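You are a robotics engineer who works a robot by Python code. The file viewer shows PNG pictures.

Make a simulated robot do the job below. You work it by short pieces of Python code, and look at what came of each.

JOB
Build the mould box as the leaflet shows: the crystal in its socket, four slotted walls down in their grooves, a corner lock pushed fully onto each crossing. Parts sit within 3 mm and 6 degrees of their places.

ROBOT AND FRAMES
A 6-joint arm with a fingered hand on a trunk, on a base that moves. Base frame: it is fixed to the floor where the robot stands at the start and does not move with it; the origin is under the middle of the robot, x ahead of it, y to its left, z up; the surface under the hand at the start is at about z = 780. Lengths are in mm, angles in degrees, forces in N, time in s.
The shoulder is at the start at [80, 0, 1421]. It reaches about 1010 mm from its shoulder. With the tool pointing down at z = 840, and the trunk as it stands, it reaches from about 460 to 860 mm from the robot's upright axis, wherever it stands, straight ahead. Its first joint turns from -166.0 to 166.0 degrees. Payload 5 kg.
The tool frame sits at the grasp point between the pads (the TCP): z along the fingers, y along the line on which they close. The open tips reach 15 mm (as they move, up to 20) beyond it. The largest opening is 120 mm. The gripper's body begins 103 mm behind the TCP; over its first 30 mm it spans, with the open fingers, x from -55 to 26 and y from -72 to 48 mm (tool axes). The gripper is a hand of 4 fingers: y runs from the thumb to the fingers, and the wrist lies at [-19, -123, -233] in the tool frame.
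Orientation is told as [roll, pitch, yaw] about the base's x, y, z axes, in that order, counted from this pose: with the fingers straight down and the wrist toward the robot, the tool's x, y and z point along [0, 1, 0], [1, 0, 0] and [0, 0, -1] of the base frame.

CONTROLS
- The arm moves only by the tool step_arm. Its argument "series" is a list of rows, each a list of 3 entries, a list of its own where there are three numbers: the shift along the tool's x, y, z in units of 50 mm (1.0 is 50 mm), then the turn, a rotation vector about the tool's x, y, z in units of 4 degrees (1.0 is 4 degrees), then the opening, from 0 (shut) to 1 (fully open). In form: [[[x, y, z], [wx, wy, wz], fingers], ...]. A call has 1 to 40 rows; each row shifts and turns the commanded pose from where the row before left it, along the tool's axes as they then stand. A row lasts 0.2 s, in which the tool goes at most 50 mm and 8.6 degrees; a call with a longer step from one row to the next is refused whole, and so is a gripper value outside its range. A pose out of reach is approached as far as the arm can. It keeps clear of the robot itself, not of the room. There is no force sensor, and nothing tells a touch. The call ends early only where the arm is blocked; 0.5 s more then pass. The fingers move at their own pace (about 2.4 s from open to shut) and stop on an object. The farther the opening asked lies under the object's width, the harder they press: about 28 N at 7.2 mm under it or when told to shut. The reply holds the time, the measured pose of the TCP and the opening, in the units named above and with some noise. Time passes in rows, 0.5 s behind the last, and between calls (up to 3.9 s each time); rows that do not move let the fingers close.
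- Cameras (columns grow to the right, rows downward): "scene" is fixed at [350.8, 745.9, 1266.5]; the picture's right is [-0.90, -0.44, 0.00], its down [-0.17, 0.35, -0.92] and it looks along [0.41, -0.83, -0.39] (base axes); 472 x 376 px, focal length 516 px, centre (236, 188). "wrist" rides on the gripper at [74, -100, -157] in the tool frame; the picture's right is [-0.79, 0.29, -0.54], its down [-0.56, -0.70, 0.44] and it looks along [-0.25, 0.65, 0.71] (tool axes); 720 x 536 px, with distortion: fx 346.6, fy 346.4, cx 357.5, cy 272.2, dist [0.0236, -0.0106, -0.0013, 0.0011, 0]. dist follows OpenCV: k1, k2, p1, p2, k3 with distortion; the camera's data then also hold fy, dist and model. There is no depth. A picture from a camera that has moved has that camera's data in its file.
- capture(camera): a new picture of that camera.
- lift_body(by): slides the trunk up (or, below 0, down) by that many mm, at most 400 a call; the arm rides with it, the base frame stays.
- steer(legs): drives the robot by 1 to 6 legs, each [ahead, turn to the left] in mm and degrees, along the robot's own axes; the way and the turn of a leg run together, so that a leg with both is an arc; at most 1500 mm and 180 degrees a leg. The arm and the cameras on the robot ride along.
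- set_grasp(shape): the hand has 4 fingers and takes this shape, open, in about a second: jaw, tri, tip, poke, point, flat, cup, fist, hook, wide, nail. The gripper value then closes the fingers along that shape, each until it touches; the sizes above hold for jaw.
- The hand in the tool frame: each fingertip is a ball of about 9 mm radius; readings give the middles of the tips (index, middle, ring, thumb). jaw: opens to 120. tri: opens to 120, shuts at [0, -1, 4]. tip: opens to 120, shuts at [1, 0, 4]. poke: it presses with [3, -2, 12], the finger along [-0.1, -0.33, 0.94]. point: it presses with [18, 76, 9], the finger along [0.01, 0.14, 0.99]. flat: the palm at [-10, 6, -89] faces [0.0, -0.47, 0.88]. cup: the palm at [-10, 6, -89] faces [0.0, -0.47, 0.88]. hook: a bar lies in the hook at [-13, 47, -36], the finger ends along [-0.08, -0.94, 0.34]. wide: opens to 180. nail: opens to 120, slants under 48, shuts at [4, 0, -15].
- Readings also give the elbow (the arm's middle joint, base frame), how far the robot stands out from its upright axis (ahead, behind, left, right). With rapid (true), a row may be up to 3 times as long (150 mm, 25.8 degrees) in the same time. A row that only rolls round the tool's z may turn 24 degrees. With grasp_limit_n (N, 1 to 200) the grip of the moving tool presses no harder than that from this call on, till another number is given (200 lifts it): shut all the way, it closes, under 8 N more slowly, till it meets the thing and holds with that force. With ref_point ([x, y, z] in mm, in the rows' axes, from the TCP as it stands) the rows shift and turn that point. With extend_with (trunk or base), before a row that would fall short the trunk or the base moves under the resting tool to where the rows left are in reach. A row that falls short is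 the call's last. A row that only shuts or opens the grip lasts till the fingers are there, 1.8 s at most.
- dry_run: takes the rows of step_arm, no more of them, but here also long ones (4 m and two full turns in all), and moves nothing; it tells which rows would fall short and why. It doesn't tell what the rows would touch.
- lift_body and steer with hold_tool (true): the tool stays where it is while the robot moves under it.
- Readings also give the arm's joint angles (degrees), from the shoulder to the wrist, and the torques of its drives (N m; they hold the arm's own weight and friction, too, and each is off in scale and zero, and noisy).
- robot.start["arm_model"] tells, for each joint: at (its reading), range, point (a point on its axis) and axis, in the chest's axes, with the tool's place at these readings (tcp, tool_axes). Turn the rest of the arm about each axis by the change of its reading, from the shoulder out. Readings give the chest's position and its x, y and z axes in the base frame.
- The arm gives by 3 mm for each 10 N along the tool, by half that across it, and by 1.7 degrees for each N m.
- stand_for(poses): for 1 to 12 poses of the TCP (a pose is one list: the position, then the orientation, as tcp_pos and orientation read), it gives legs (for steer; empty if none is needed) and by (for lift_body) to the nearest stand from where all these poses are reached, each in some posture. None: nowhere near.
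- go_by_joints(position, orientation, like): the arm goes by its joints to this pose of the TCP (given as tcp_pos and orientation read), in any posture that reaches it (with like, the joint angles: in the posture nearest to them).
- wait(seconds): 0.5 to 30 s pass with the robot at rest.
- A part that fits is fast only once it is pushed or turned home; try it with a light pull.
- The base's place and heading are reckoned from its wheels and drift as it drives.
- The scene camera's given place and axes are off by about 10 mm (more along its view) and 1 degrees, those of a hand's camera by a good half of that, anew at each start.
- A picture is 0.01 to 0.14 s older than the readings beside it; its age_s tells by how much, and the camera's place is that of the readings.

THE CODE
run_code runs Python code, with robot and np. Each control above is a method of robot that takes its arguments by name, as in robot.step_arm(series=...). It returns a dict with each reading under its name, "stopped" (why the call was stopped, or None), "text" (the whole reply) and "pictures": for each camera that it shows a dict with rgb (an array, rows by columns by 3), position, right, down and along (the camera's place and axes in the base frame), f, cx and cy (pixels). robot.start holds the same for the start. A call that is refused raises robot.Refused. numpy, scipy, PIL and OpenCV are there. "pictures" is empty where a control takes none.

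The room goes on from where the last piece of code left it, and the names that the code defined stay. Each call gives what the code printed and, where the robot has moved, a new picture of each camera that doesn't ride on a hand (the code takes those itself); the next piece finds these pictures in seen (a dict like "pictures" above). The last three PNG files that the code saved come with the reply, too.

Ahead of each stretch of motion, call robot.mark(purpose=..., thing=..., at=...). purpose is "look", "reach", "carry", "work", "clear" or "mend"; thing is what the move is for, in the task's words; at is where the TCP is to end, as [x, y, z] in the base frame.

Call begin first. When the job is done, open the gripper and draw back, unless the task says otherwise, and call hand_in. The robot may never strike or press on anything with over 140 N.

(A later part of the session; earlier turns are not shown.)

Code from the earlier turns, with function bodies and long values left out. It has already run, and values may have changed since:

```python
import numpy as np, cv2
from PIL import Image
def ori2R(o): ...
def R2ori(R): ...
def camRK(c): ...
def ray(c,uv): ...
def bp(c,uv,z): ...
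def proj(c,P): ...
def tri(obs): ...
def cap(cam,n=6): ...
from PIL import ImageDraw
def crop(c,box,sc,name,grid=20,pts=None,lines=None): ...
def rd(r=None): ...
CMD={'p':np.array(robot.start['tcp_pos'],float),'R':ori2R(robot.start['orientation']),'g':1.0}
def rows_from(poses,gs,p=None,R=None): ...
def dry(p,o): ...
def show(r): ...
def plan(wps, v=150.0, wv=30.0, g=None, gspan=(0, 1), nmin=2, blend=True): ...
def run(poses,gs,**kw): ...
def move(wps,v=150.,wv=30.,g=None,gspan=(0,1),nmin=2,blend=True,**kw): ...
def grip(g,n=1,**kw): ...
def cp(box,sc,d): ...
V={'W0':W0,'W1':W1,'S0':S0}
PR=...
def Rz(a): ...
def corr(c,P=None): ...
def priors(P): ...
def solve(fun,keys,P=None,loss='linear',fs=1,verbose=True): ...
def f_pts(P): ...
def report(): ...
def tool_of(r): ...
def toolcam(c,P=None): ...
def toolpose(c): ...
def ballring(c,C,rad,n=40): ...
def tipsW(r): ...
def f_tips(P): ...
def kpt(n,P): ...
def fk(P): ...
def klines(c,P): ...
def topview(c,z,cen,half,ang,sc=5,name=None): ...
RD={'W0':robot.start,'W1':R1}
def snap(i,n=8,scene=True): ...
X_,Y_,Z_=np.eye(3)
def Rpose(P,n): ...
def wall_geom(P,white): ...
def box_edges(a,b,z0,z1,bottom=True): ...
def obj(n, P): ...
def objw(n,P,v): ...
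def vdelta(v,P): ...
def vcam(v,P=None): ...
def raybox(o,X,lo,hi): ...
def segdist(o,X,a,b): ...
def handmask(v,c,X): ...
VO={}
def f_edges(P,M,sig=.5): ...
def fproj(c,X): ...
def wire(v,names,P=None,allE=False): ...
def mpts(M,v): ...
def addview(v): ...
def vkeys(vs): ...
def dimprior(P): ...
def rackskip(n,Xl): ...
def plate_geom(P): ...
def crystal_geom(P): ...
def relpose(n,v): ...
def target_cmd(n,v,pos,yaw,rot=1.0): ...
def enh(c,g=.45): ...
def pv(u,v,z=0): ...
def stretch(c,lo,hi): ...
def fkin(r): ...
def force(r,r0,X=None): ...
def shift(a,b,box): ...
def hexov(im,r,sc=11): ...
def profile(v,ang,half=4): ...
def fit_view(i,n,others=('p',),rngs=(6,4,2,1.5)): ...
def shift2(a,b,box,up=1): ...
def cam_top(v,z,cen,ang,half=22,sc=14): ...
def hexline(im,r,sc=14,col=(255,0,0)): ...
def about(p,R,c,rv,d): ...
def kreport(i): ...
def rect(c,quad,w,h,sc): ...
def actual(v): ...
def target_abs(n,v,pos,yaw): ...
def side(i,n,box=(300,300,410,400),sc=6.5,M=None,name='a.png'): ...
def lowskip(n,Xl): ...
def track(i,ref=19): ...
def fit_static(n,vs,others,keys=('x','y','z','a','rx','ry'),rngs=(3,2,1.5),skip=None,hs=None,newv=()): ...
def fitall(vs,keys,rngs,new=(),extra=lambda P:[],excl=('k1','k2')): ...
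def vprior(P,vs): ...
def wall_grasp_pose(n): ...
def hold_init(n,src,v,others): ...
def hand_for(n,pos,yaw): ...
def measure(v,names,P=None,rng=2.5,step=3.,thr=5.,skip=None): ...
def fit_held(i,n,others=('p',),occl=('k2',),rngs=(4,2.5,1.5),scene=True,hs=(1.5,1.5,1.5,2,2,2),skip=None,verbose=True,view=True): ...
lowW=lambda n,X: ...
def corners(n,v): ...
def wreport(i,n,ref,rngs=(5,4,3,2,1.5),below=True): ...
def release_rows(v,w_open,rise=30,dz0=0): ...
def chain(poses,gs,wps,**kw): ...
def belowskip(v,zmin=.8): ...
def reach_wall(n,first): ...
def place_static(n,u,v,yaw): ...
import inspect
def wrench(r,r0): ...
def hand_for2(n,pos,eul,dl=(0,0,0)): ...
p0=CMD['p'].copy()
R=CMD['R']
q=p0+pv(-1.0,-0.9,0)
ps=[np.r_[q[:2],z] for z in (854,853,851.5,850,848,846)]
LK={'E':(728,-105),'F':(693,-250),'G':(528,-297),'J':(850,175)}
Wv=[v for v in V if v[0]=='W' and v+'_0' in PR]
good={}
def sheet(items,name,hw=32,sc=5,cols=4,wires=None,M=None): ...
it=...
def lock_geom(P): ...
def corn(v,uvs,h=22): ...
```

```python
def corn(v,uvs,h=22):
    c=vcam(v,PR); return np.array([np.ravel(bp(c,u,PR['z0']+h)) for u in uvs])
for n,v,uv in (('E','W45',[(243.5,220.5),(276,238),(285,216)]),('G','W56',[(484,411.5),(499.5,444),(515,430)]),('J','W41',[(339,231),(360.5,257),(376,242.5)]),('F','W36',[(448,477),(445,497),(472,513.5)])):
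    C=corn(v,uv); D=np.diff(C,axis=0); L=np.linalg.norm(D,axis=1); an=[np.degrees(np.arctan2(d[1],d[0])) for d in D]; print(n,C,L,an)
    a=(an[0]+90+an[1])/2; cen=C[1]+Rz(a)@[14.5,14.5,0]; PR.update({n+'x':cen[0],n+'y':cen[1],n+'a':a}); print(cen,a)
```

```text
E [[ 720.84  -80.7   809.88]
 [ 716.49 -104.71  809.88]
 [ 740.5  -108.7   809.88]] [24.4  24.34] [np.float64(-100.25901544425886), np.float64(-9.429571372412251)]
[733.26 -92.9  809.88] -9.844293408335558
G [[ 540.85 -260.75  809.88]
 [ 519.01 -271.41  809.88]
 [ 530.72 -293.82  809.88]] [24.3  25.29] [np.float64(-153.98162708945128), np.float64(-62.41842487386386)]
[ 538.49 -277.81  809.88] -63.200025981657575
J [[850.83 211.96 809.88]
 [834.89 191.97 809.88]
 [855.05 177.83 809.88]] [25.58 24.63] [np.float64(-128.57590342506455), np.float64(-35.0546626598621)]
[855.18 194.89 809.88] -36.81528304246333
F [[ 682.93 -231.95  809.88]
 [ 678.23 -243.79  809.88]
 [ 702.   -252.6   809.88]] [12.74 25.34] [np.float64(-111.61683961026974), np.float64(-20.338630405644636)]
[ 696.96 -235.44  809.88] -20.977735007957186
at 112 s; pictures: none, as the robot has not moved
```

```python
PR.update(lw=24.8,lh=22.,ls=7.)
for n in 'EFGJ':
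    d=Rz(PR[n+'a'])@[-2.1,-2.1,0]; PR[n+'x']+=d[0]; PR[n+'y']+=d[1]
LV={'E':['W1','W5','W23','W42','W44','W46','W48','W49','W52','W24','W41'],'F':['W36','W41','W23','W24'],'G':['W48','W49','W50','W53','W56'],'J':['W41','W47','W2','W1','W35']}
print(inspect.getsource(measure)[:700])
print({v:VO.get(v) for n in LV for v in LV[n]})
```

```text
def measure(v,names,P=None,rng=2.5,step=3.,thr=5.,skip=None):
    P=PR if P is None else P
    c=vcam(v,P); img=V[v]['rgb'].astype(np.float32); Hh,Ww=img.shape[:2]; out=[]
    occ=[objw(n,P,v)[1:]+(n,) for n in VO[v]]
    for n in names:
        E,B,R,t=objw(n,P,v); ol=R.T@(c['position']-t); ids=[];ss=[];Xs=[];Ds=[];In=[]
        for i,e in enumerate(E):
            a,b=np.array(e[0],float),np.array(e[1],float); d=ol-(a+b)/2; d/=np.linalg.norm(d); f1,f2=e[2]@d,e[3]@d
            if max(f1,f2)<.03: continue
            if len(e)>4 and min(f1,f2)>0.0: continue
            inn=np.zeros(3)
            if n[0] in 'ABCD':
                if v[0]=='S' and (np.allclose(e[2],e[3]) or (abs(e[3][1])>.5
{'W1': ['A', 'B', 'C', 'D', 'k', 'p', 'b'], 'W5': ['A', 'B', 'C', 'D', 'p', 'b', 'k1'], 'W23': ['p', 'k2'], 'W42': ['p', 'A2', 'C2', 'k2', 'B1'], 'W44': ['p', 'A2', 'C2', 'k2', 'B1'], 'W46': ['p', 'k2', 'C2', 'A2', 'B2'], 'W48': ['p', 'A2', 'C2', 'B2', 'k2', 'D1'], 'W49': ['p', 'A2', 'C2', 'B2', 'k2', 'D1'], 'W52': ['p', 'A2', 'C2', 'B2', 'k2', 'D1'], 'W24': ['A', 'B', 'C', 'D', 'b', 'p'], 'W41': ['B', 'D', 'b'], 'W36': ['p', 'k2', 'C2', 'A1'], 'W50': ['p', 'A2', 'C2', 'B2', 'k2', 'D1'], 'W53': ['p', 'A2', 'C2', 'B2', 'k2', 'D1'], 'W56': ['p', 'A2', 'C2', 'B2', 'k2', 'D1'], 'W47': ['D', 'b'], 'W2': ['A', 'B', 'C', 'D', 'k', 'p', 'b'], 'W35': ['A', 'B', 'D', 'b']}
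at 112 s; pictures: none, as the robot has not moved
```

```python
LV={'E':['W1','W5','W23','W42','W44','W46','W48','W49','W52','W24','W41','S35','S24'],'F':['W36','W41','W23','W24','S24','S25'],'G':['W48','W49','W50','W53','W56','S24','S47'],'J':['W41','W47','W2','W1','S46','S52']}
for n in LV: LV[n]=[v for v in LV[n] if v in V and v in VO]
print(LV)
keys=[n+k for n in 'EFGJ' for k in 'xya']+['lw','lh']
for rng in (4,3,2,1.5):
    M=[m for n in LV for v in LV[n] for m in measure(v,[n],rng=rng if v[0]=='W' else min(rng,1.5),step=2. if v[0]=='W' else 1.5)]
    solve(lambda P:f_edges(P,M,.5),keys,loss='soft_l1',fs=.6,verbose=rng==1.5)
print(' | '.join(f"{m[0]}{m[1]} {len(m[2])} {np.median(abs(f_edges(PR,[m],1))):.2f}" for m in M))
it=[];ws=[]
for n in 'EFGJ':
    for v in [x for x in LV[n] if x[0]=='W'][:3]+[x for x in LV[n] if x[0]=='S'][:1]:
        uv=proj(vcam(v,PR),np.array([[PR[n+'x'],PR[n+'y'],PR['z0']+11]]))[0]; it.append((v,int(uv[0]),int(uv[1]))); ws.append([n])
sheet(it,'a.png',wires=ws)
```

```text
{'E': ['W1', 'W5', 'W23', 'W42', 'W44', 'W46', 'W48', 'W49', 'W52', 'W24', 'W41', 'S35', 'S24'], 'F': ['W36', 'W41', 'W23', 'W24', 'S24'], 'G': ['W48', 'W49', 'W50', 'W53', 'W56', 'S24'], 'J': ['W41', 'W47', 'W2', 'W1', 'S46', 'S52']}
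code7:39: RuntimeWarning: invalid value encountered in sqrt
  sd=np.sqrt(np.diag(np.linalg.pinv(s.jac.T@s.jac)))
rms 0.65 797 Ex=733.42(0.09) Ey=-96.50(0.04) Ea=-10.27(0.22) Fx=698.89(0.12) Fy=-236.29(0.08) Fa=-20.70(0.49) Gx=37084.24(nan) Gy=-36238.46(0.00) Ga=228431.40(nan) Jx=854.57(0.10) Jy=193.98(0.07) Ja=-35.11(0.39) lw=25.55(0.05) lh=20.20(0.09)
W1E 4 0.05 | W5E 51 0.15 | W23E 55 0.12 | W42E 57 0.12 | W44E 63 0.22 | W46E 60 0.09 | W48E 41 0.13 | W49E 51 0.12 | W52E 56 0.20 | S35E 19 0.13 | W36F 65 0.10 | W41F 25 0.61 | W23F 8 0.28 | W41J 61 0.20 | W47J 42 0.13 | W2J 51 0.29 | W1J 32 0.14 | S46J 28 0.14 | S52J 28 0.14
at 112 s; pictures: a.png
```

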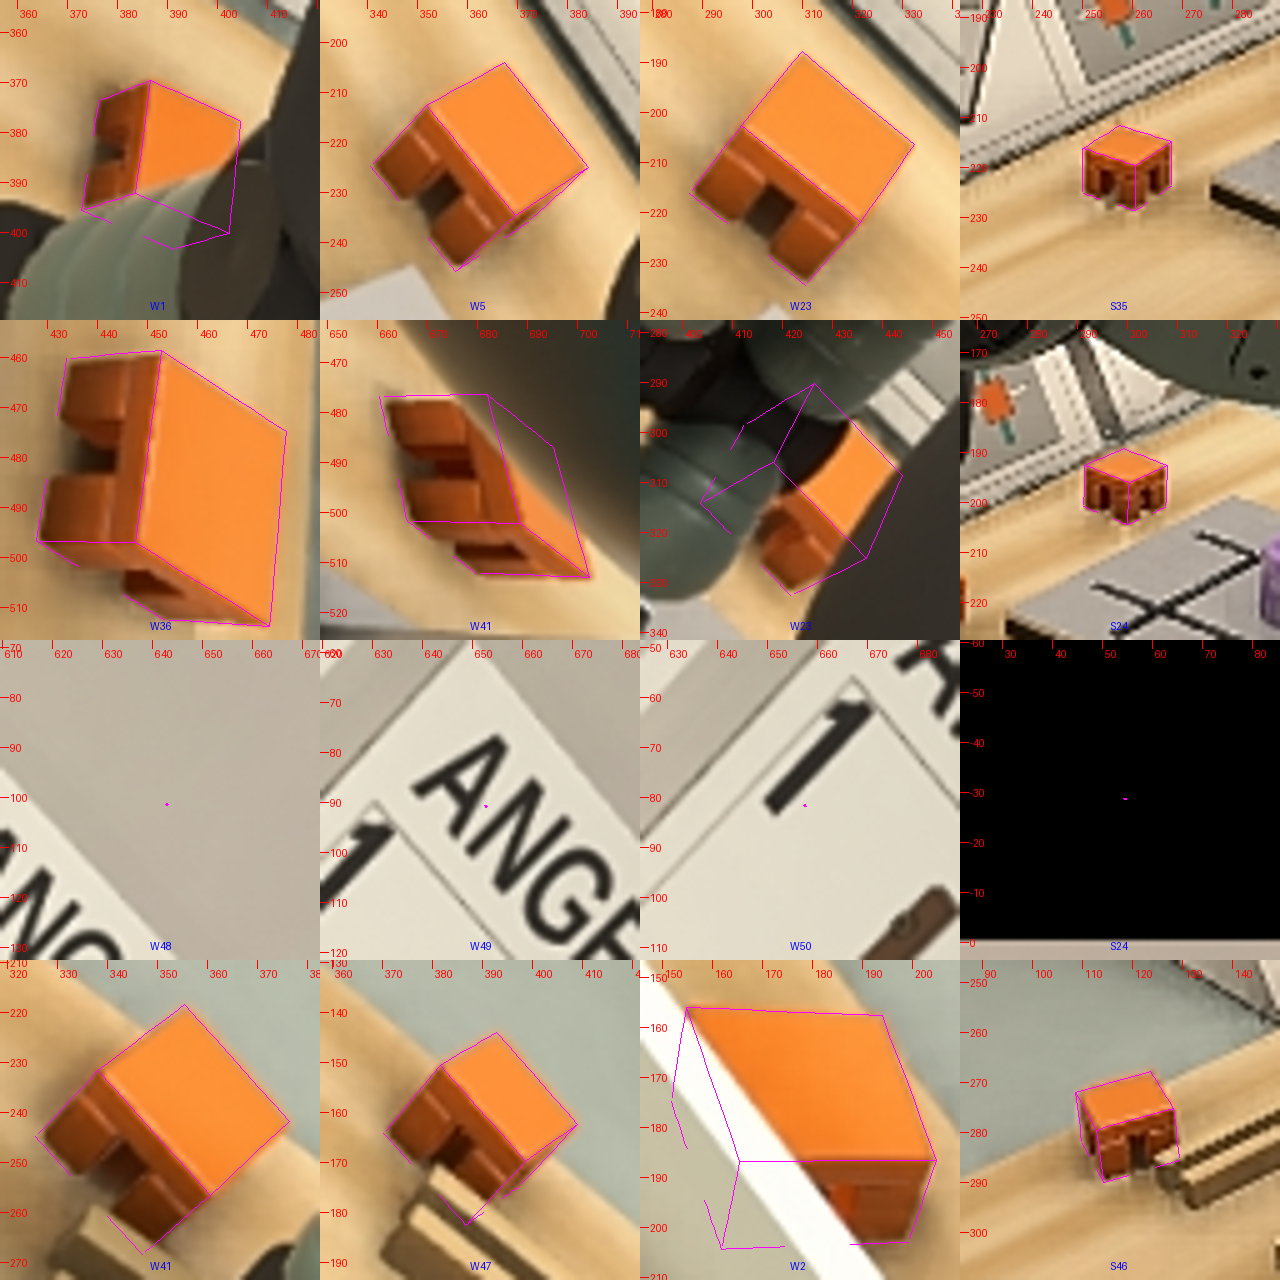

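```python
_hm=handmask
def orange(px): 
    px=np.asarray(px,float); return (px[...,0]>px[...,1]*1.5)&(px[...,0]>px[...,2]*2.3)&(px[...,0]>50)
def measureL(v,n,rng=2.,step=2.,skip=None):
    # lock edges: no hand mask, but one side of the edge has to be orange
    global handmask
    handmask=lambda v,c,X: np.zeros(len(X),bool)
    try: M=measure(v,[n],rng=rng,step=step,skip=skip)
    finally: handmask=_hm
    out=[]; img=V[v]['rgb'].astype(np.float32); d=2.0 if v[0]=='W' else 1.5
    E,B,R,t=objw(n,PR,v); c=vcam(v,PR); cen=proj(c,(R@[0,0,PR['lh']*.6]+t)[None])[0]
    for (v_,n_,ids,ss,ms,nm) in M:
        sg=np.sign(((cen-ms)*nm).sum(1))[:,None]
        smp=lambda q: cv2.remap(img,q[None,:,0].astype(np.float32),q[None,:,1].astype(np.float32),cv2.INTER_LINEAR)[0]
        a=smp(ms+sg*nm*d); b=smp(ms-sg*nm*d)
        ol=R.T@(c['position']-t)
        inner=np.array([min(E[i][2]@(ol-np.array(E[i][0])),E[i][3]@(ol-np.array(E[i][0])))>0 and not np.allclose(E[i][2],E[i][3]) for i in ids])
        k=orange(a)&np.where(inner,orange(b),~orange(b))
        # a dark hand in front also gives an orange/non-orange edge: keep those only if very close to the model
        dark=b.sum(1)<230
        res=np.abs(f_edges(PR,[(v_,n_,ids,ss,ms,nm)],1))
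        k&=~(dark&(res>1.0))
        if k.any(): out.append((v_,n_,ids[k],ss[k],ms[k],nm[k]))
    return out
PR.update(Gx=535.7,Gy=-276.9,Ga=-63.2)
LV['G']=['W48','W49','W50','W53','W56','S24','W36']
for rng in (4,3,2,1.5):
    M=[m for v in LV['G'] for m in measureL(v,'G',rng=rng if v[0]=='W' else min(rng,1.5))]
    solve(lambda P:f_edges(P,M,.5),['Gx','Gy','Ga'],loss='soft_l1',fs=.6,verbose=rng==1.5)
for rng in (2,1.5):
    M=[m for n in LV for v in LV[n] for m in measureL(v,n,rng=rng if v[0]=='W' else min(rng,1.5))]
    solve(lambda P:f_edges(P,M,.5),keys,loss='soft_l1',fs=.6,verbose=rng==1.5)
print(' | '.join(f"{m[0]}{m[1]} {len(m[2])} {np.median(abs(f_edges(PR,[m],1))):.2f}" for m in M))
it=[];ws=[]
for n,vs in (('G',['W48','W53','W56','S24']),('E',['W44','W46'])):
    for v in vs:
        uv=proj(vcam(v,PR),np.array([[PR[n+'x'],PR[n+'y'],PR['z0']+11]]))[0]; it.append((v,int(uv[0]),int(uv[1]))); ws.append([n])
sheet(it,'a.png',wires=ws,cols=3,sc=7,M=M)
for n in 'EFGJ': print(n,*relpose(n,'W56'))
```

```text
rms 0.93 259 Gx=537.46(0.06) Gy=-279.55(0.07) Ga=-62.08(0.42)
rms 0.73 1170 Ex=733.24(0.07) Ey=-96.50(0.05) Ea=-10.37(0.23) Fx=698.69(0.10) Fy=-236.44(0.07) Fa=-20.05(0.46) Gx=537.39(0.07) Gy=-279.41(0.10) Ga=-62.06(0.43) Jx=854.49(0.09) Jy=194.00(0.06) Ja=-35.25(0.38) lw=25.45(0.04) lh=20.34(0.06)
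W1E 24 0.21 | W5E 45 0.16 | W23E 55 0.14 | W42E 56 0.19 | W44E 69 0.20 | W46E 49 0.11 | W48E 35 0.14 | W49E 45 0.12 | W52E 49 0.21 | W24E 29 0.17 | W41E 58 0.53 | S35E 14 0.18 | S24E 14 0.17 | W36F 84 0.16 | W41F 34 0.59 | W23F 16 0.25 | W24F 12 0.34 | S24F 10 0.25 | W48G 48 0.22 | W49G 45 0.26 | W50G 49 0.78 | W53G 52 0.13 | W56G 50 0.42 | S24G 13 0.21 | W41J 59 0.20 | W47J 37 0.15 | W2J 50 0.22 | W1J 31 0.13 | S46J 19 0.15 | S52J 19 0.17
E [118.77  88.15 -13.41] [0.   0.   7.84]
F [129.69 -55.58 -13.41] [ 0.    0.   -1.84]
G [ -10.11 -146.8   -13.41] [  0.     0.   -43.85]
J [143.16 402.   -13.41] [  0.     0.   -17.04]
at 112 s; pictures: a.png
```

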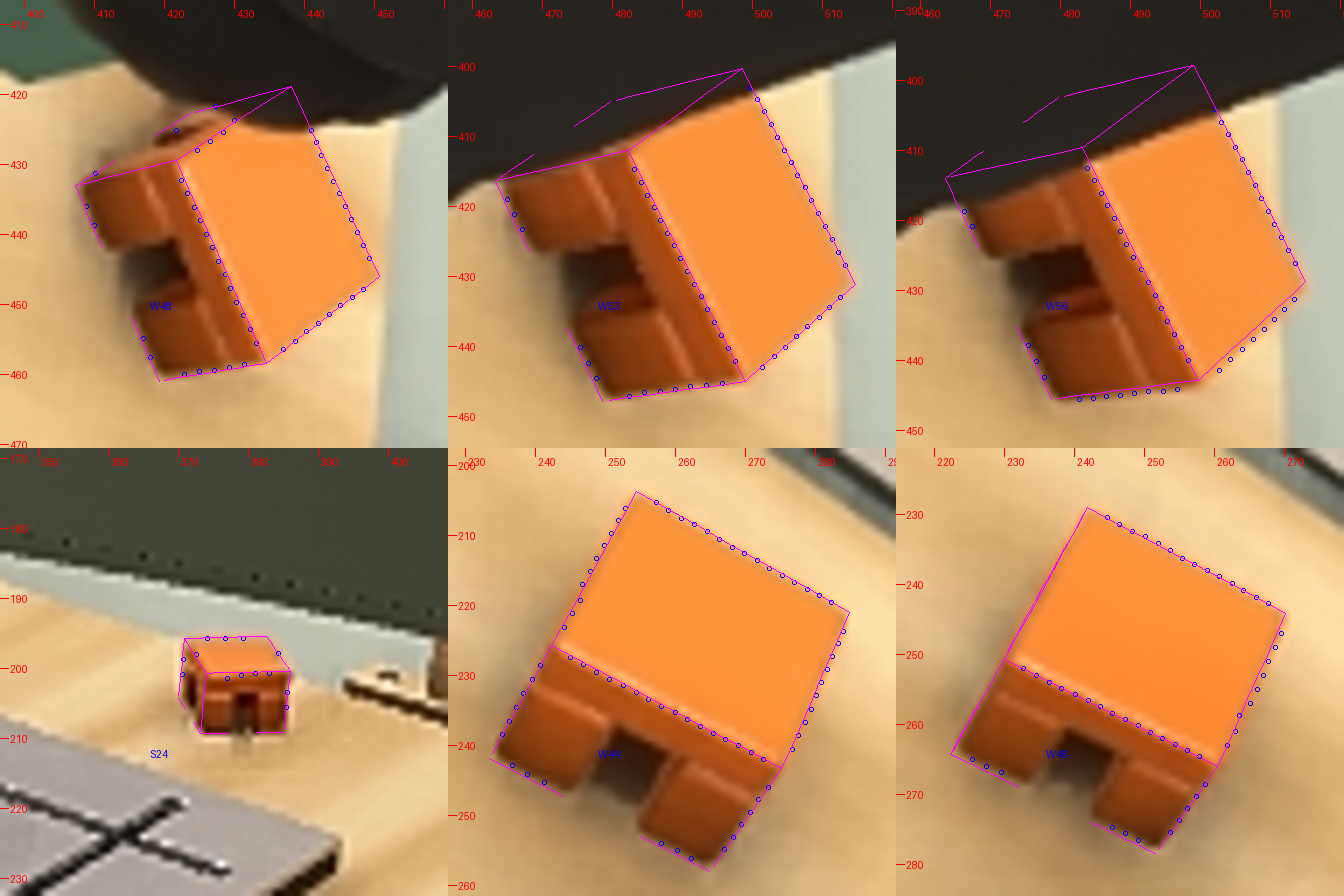

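```python
for k,r in RD.items():
    if k in ('W1','W2','W3','W4','W5','W6','W10','W18','W22','W23','W24','W25','W26','W34','W35','W40','W41','W46','W47'): print(k,r.get('opening'),r['fingertips'])
for n in 'GFEJ':
    print(n); dry([PR[n+'x'],PR[n+'y'],808],[0,0,PR[n+'a']])
```

```text
W1 None [[11.0, 35.7, 5.4], [-12.4, 36.0, 4.1], [-32.1, -8.2, -66.0], [0.2, -37.2, 3.2]]
W2 None [[11.6, 32.0, 5.5], [-11.5, 32.3, 4.4], [-33.3, -7.3, -64.6], [0.7, -32.6, 3.3]]
W3 None [[11.6, 32.0, 5.5], [-11.5, 32.3, 4.4], [-33.3, -7.3, -64.6], [0.7, -32.6, 3.3]]
W4 None [[11.5, 16.7, 5.4], [-10.7, 14.1, 4.9], [-33.2, -9.0, -69.2], [-0.1, -21.7, 4.2]]
W5 None [[11.8, 15.2, 5.4], [-10.9, 13.0, 4.5], [-32.9, -5.0, -77.9], [-0.1, -21.7, 4.2]]
W6 None [[11.2, 15.7, 5.2], [-10.9, 13.0, 4.5], [-32.9, -5.0, -77.9], [-0.1, -21.7, 4.2]]
W10 None [[11.3, 16.5, 5.2], [-10.9, 13.0, 4.5], [-32.9, -5.0, -77.9], [0.6, -21.9, 3.4]]
W18 None [[11.7, 14.8, 4.8], [-12.6, 12.4, 5.4], [-32.9, -5.0, -77.9], [-0.8, -22.0, 3.2]]
W22 None [[11.7, 14.8, 4.8], [-11.8, 12.3, 4.7], [-32.9, -5.0, -77.9], [-0.3, -21.5, 2.1]]
W23 None [[11.0, 29.0, 4.8], [-11.6, 29.2, 5.7], [-33.2, -7.8, -66.1], [0.9, -30.1, 3.2]]
W24 None [[11.2, 24.1, 4.6], [-10.8, 23.9, 5.4], [-33.2, -7.8, -66.1], [0.0, -25.7, 3.8]]
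W25 None [[11.7, 8.6, 4.0], [-10.1, 8.6, 4.1], [-33.2, -8.1, -69.6], [-0.7, -9.7, 2.5]]
W26 None [[11.7, 8.6, 3.5], [-8.0, 7.8, 3.8], [-32.5, -5.9, -77.9], [0.4, -11.0, 3.2]]
W34 None [[12.7, 17.5, 4.7], [-10.7, 16.7, 4.4], [-33.0, -8.3, -65.0], [1.0, -17.6, 3.2]]
W35 None [[10.7, 19.0, 4.7], [-11.1, 19.8, 4.1], [-33.8, -7.7, -65.9], [-0.3, -18.2, 2.4]]
W40 None [[11.1, 16.9, 5.2], [-12.2, 16.7, 4.6], [-32.8, -8.1, -65.9], [0.0, -18.1, 3.3]]
W41 None [[10.4, 18.3, 4.3], [-10.6, 18.2, 3.7], [-33.2, -7.9, -66.8], [-0.8, -19.2, 3.6]]
W46 None [[11.6, 17.4, 5.3], [-10.4, 16.7, 5.3], [-32.8, -7.1, -66.6], [0.2, -18.9, 4.3]]
W47 None [[11.4, 18.7, 5.1], [-10.8, 18.8, 4.7], [-32.9, -9.2, -65.9], [0.2, -19.8, 3.1]]
G
F
E
J
at 112 s; pictures: scene
```

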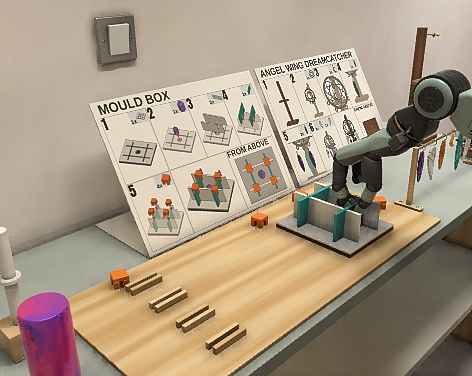

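```python
for n in 'GFEJ':
    print(n, dry([PR[n+'x'],PR[n+'y'],808],[0,0,PR[n+'a']]))
print('J+90',dry([PR['Jx'],PR['Jy'],808],[0,0,PR['Ja']+90]))
print(robot.stand_for(poses=[[PR['Jx'],PR['Jy'],806,0,0,PR['Ja']],[562,-99,870,0,0,-18]]))
crop(V['W48'],(0,0,720,536),2,'a.png')
crop(V['S56'],(300,0,472,300),4,'b.png')
crop(V['W0'],(0,0,720,536),2,'c.png')
```

```text
G every row is in reach
fingertips at the last pose, as now bent (base frame): [[550.0, -281.0, 805.0], [531.0, -292.0, 805.0], [506.0, -291.0, 887.0], [532.0, -269.0, 806.0]]
F every row is in reach
fingertips at the last pose, as now bent (base frame): [[709.0, -229.0, 805.0], [702.0, -250.0, 805.0], [683.0, -266.0, 887.0], [687.0, -233.0, 806.0]]
E every row is in reach
fingertips at the last pose, as now bent (base frame): [[742.0, -88.0, 804.0], [739.0, -110.0, 805.0], [722.0, -129.0, 887.0], [722.0, -95.0, 806.0]]
J would fall short: row 1 (row 1: the arm is stretched; short by 61.0 mm and 2.0 degrees; the last pose is in reach with the trunk moved by -150.0 mm; with extend_with the robot looks for a place from which the rows are in reach)
fingertips at the last pose, as now bent (base frame): [[867.0, 198.0, 804.0], [855.0, 179.0, 804.0], [832.0, 169.0, 886.0], [845.0, 200.0, 805.0]]
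J+90 would fall short: row 1 (row 1: the arm is stretched; short by 70.0 mm and 12.0 degrees; the last pose is in reach with the trunk moved by -200.0 mm; with extend_with the robot looks for a place from which the rows are in reach)
fingertips at the last pose, as now bent (base frame): [[850.0, 205.0, 804.0], [869.0, 193.0, 804.0], [879.0, 170.0, 886.0], [848.0, 183.0, 805.0]]
{'stopped': None, 'text': 'legs: [[0.0, 45.0], [212.1, 0.0], [0.0, -45.0]]\nby: -100.0', 'legs': [[0.0, 45.0], [212.1, 0.0], [0.0, -45.0]], 'by': -100.0, 'pictures': {}}
at 112 s; pictures: scene, a.png, b.png, c.png
```

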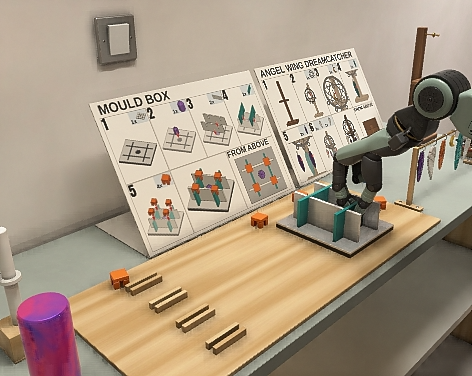

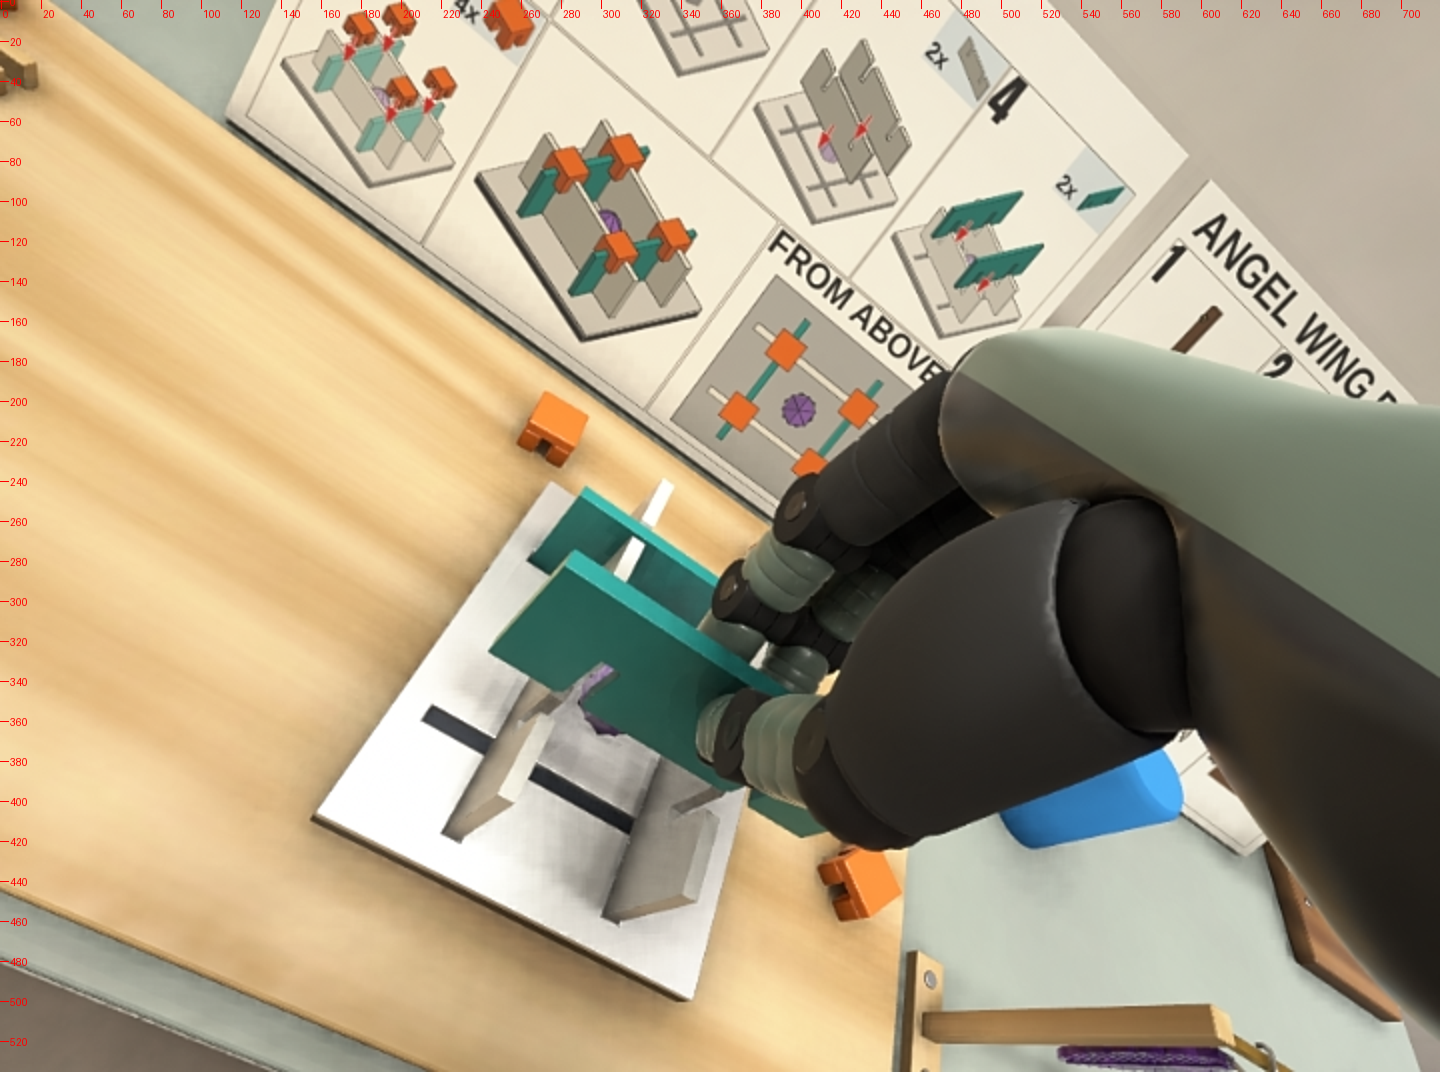

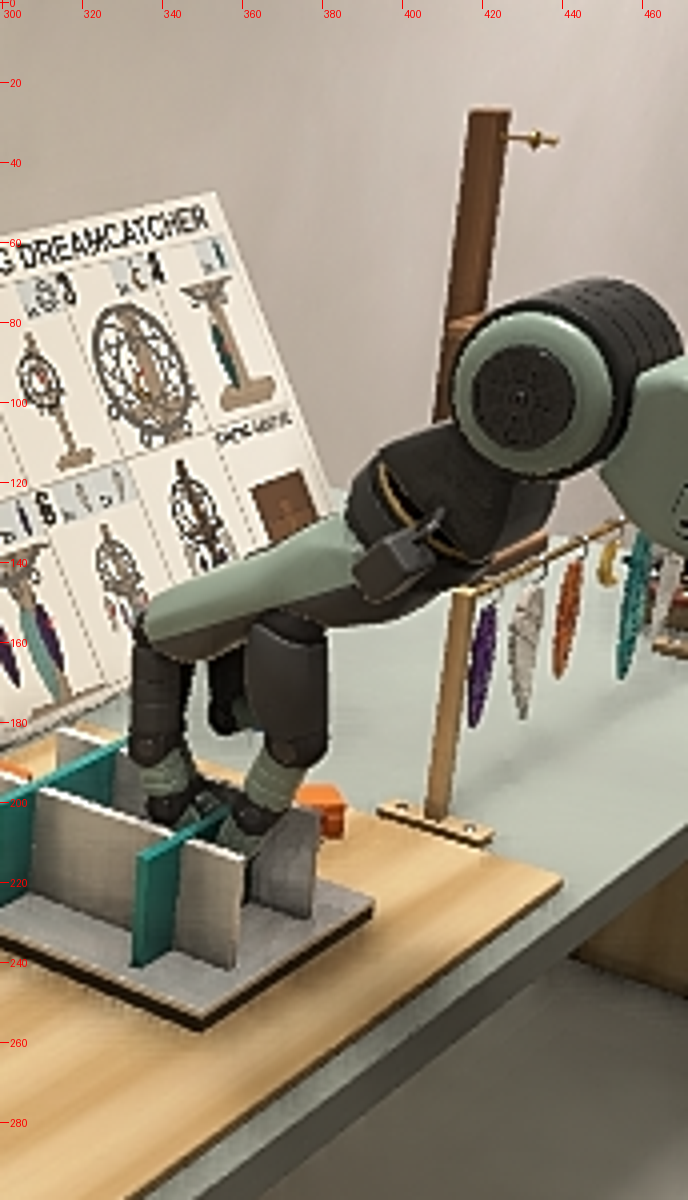

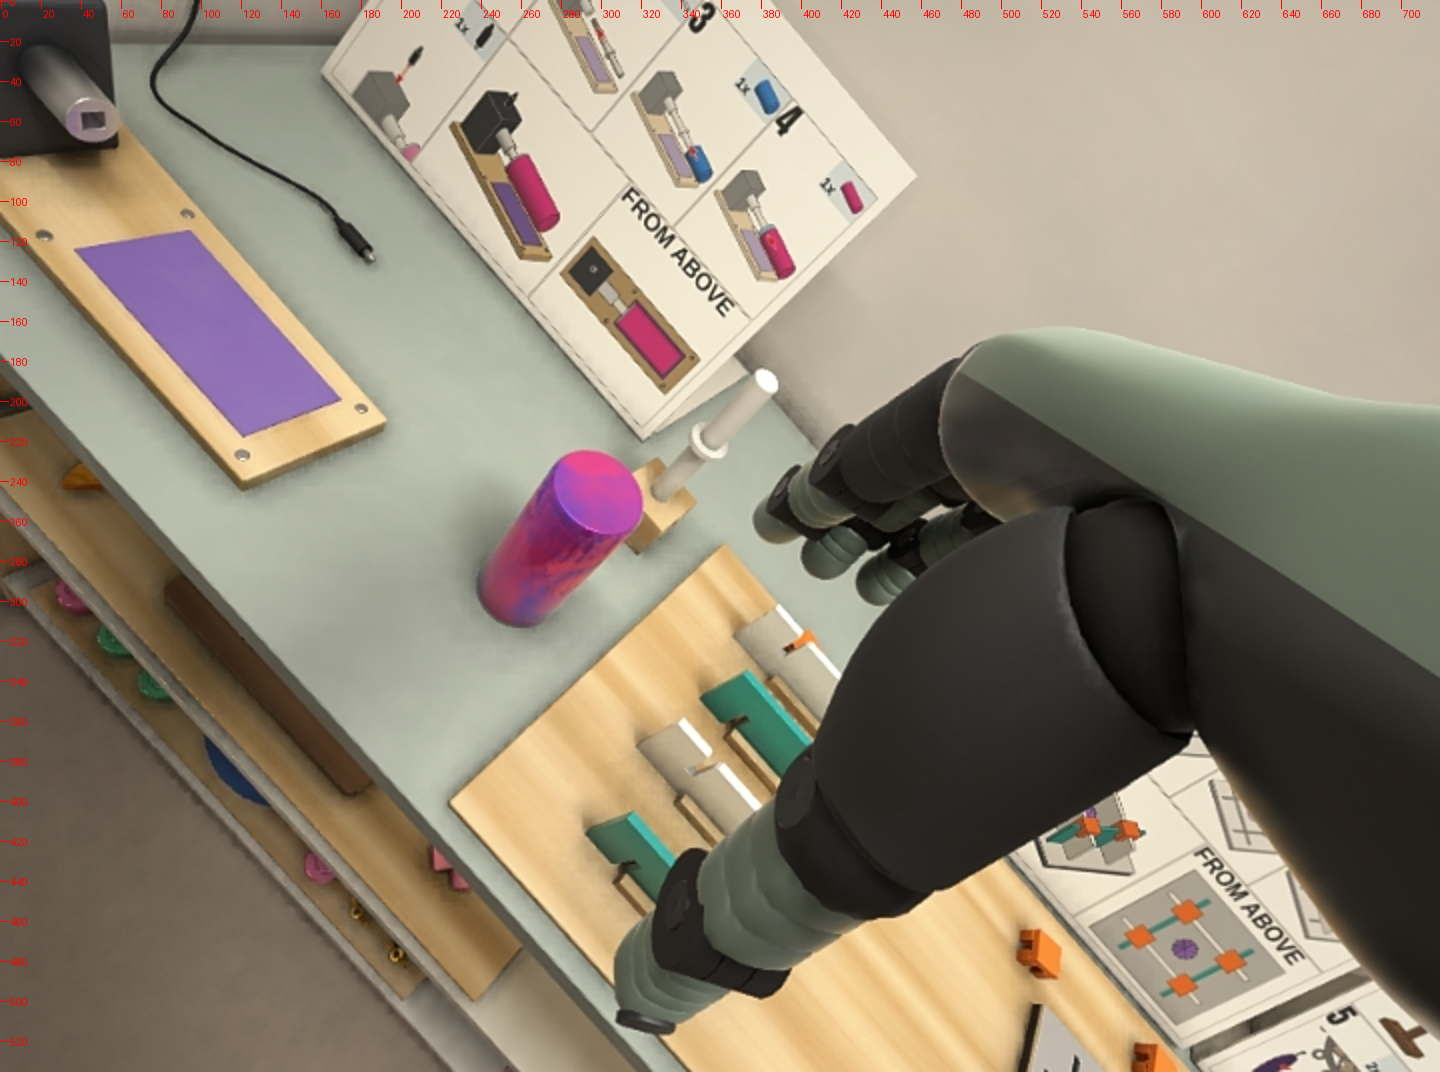

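```python
cw=vcam('W48',PR); cs=vcam('S56',PR)
def tri2(obs):
    A=np.zeros((3,3));b=np.zeros(3)
    for c,uv in obs:
        d=np.ravel(ray(c,uv)); d=d/np.linalg.norm(d); Pm=np.eye(3)-np.outer(d,d); A+=Pm; b+=Pm@c['position']
    X=np.linalg.solve(A,b); return X,[np.ravel(proj(c,X[None]))-uv for c,uv in obs]
for nm,a,b in (('post top',(611,512),(415.3,148)),('post foot',(463,512),(408.5,203.5))):
    X,e=tri2([(cw,a),(cs,b)]); Rg=ori2R([0,0,PR['Ga']]); print(nm,X,e,'tool',Rg.T@(X-[PR['Gx'],PR['Gy'],808]))
```

```text
post top [ 481.9  -333.19  912.  ] [array([-1.07, -1.  ]), array([ 0.32, -0.16])] tool [ -74.22   21.52 -104.  ]
post foot [ 481.25 -322.43  787.94] [array([0.48, 1.21]), array([-0.46,  0.04])] tool [-69.75  11.7   20.06]
at 112 s; pictures: none, as the robot has not moved
```

```python
p0=CMD['p'].copy(); R=CMD['R']
robot.mark(purpose='work',thing='near slotted wall: press it home',at=[float(p0[0]),float(p0[1]),843.])
q=p0+pv(0.6,0.6,0)
r=run([(np.r_[q[:2],z],R) for z in (844.5,843)],[0,0]); rp=r
print('force',force(r,RD['W49'])[0])
robot.mark(purpose='clear',thing='near slotted wall',at=[float(q[0]),float(q[1]),885.])
poses=[(np.r_[q[:2],z],R) for z in (847,849.5,850,851,858,872)]
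g=16/120; gs=[0,g*.6,g,g,g,g]
run(poses,gs)
G0=np.array([PR['Gx'],PR['Gy'],808.])
robot.mark(purpose='reach',thing='corner lock right of the plate',at=[float(x) for x in G0])
move([(np.r_[q[:2],884]+pv(0,-4,0),[0,0,-21]),(G0+pv(-8,48,78),[0,0,-48]),(G0+[0,0,52],[0,0,-61]),(G0+[0,0,30],[0,0,PR['Ga']])],v=150,wv=35,g=42/120,gspan=(.1,.7))
snap(57); crop(V['W57'],(0,0,720,536),2,'a.png')
```

```text
t 112.1 tcp [554.6, -130.4, 848.9] ori [0.6, -1.2, -19.3] w 4.2 stopped None
  cmd [ 553.55 -131.03  843.  ] [  0.48  -0.78 -19.36] tips [[10.8, 7.0, 3.9], [-11.2, 7.6, 4.9], [-33.2, -5.4, -78.3], [-0.1, -11.6, 2.7]]
  q [17.6, -1.3, 0.0, 109.0, -0.7, -69.6, 1.9] tau [-1.05, 7.78, -2.07, 4.43, -0.35, 0.68, -0.24]
force [-1.96  0.37 11.11]
t 114.3 tcp [554.4, -131.4, 871.6] ori [0.6, -0.7, -19.1] w 17.4 stopped None
  cmd [ 553.55 -131.03  872.  ] [  0.48  -0.78 -19.36] tips [[11.0, 17.1, 5.4], [-10.5, 16.8, 4.9], [-32.4, -8.3, -66.0], [0.4, -18.4, 2.9]]
  q [17.7, -0.5, 0.0, 112.2, -0.6, -74.0, 1.7] tau [-0.59, 13.03, -2.61, 8.77, 0.2, 1.52, -0.12]
t 116.3 tcp [537.7, -279.7, 839.2] ori [0.1, -0.1, -62.1] w 39.6 stopped None
  cmd [ 537.39 -279.41  838.  ] [  0.     0.   -62.06] tips [[10.0, 29.9, 5.5], [-11.4, 29.5, 5.3], [-32.4, -8.3, -66.0], [0.7, -31.6, 3.7]]
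  q [25.3, 6.6, 0.0, 98.7, -21.8, -75.1, 36.7] tau [-1.77, 14.93, -1.9, 9.63, -0.77, 1.4, -0.15]
mount [  73.76  -99.2  -157.84]
at 116 s; pictures: scene, a.png
```

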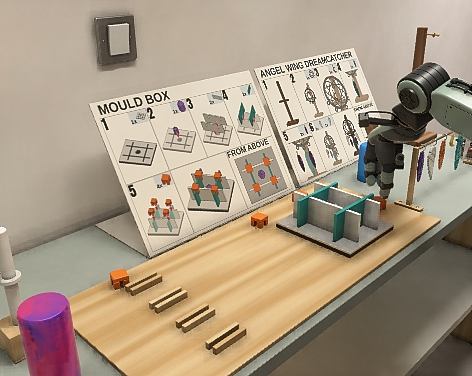

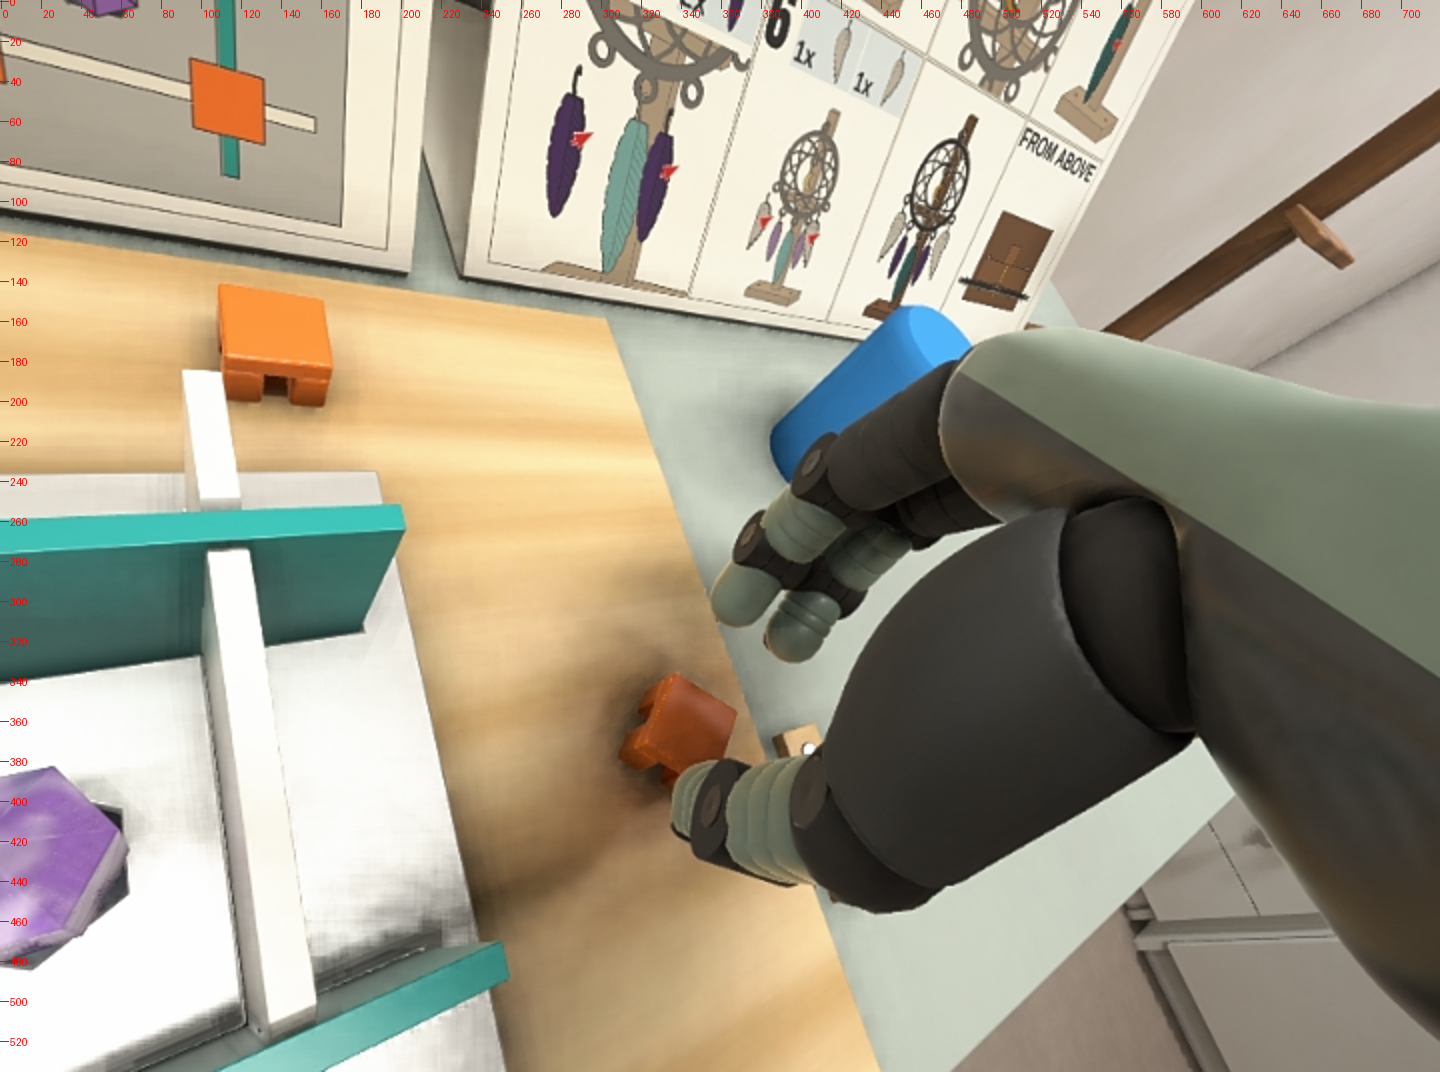

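```python
place_static('D2',-42.2,0.15,0)
WALLS=['A2','C2','B2','D2']
def viewfit(v,others=('p','A2','C2','B2','D2'),occl=('k2',),rngs=(6,4,2,1.5),locks=(),skip=None):
    addview(v); VO[v]=list(others)+list(occl)+list(locks); VO['S'+v[1:]]=list(VO[v])
    for rng in rngs:
        M=measure(v,list(others),rng=rng,step=3,skip=skip)
        solve(lambda P:np.r_[f_edges(P,M,.5),vprior(P,[v])],vkeys([v]),loss='soft_l1',verbose=rng==rngs[-1])
    return M
M=viewfit('W57',others=('p','A2','C2','B2'),occl=('k2','D2'),locks=('G','F'))
M2=fit_static('D2',['W57','S57'],['p','A2','C2','B2','k2'],skip=lambda n,X:X[:,2]<4.5,hs=(1,1,2,1,2,1))
corners('D2','W57')
for rng in (3,2,1.5):
    ML=measureL('W57','G',rng=rng)+measureL('W57','F',rng=rng)
    solve(lambda P:f_edges(P,ML,.5),['Gx','Gy','Ga','Fx','Fy','Fa'],loss='soft_l1',fs=.6,verbose=rng==1.5)
pa_,Ra_=actual('W57'); print('actual',pa_,R2ori(Ra_))
c=toolcam(V['W57'])
crop(V['W57'],(290,270,450,430),7,'a.png',lines=wire('W57',['G'])+[ballring(c,t,9) for t in RD['W57']['fingertips']],pts=mpts(ML,'W57'))
crop(V['S57'],(265,165,405,265),10,'s.png',lines=wire('S57',['D2']))
crop(V['W57'],(0,120,300,536),3.4,'c.png',lines=wire('W57',['D2','B2','A2','F']))
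```

```text
rms 0.54 539 W57_0=0.69(0.04) W57_1=0.25(0.02) W57_2=-0.16(0.06) W57_3=-0.27(0.03) W57_4=-0.18(0.03) W57_5=0.02(0.02)
rms 0.42 407 D2x=553.30(0.20) D2y=-130.52(0.21) D2z=797.28(0.20) D2a=-18.19(0.05) D2rx=-0.44(0.33) D2ry=-0.53(0.14)
W57D2 342 0.07 | S57D2 59 0.18
D2 in plate frame [-41.53  -0.39  -4.02] [-0.44 -0.53  0.02]
bottom ends [array([-41.55,  61.91,  -4.5 ]), array([-41.51, -62.7 ,  -3.54])]
rms 0.77 165 Gx=537.49(0.08) Gy=-278.91(0.09) Ga=-61.21(0.46) Fx=699.55(0.07) Fy=-236.53(0.06) Fa=-20.64(0.32)
actual [ 539.25 -279.31  838.79] [  0.19  -0.48 -62.04]
at 116 s; pictures: a.png, s.png, c.png
```

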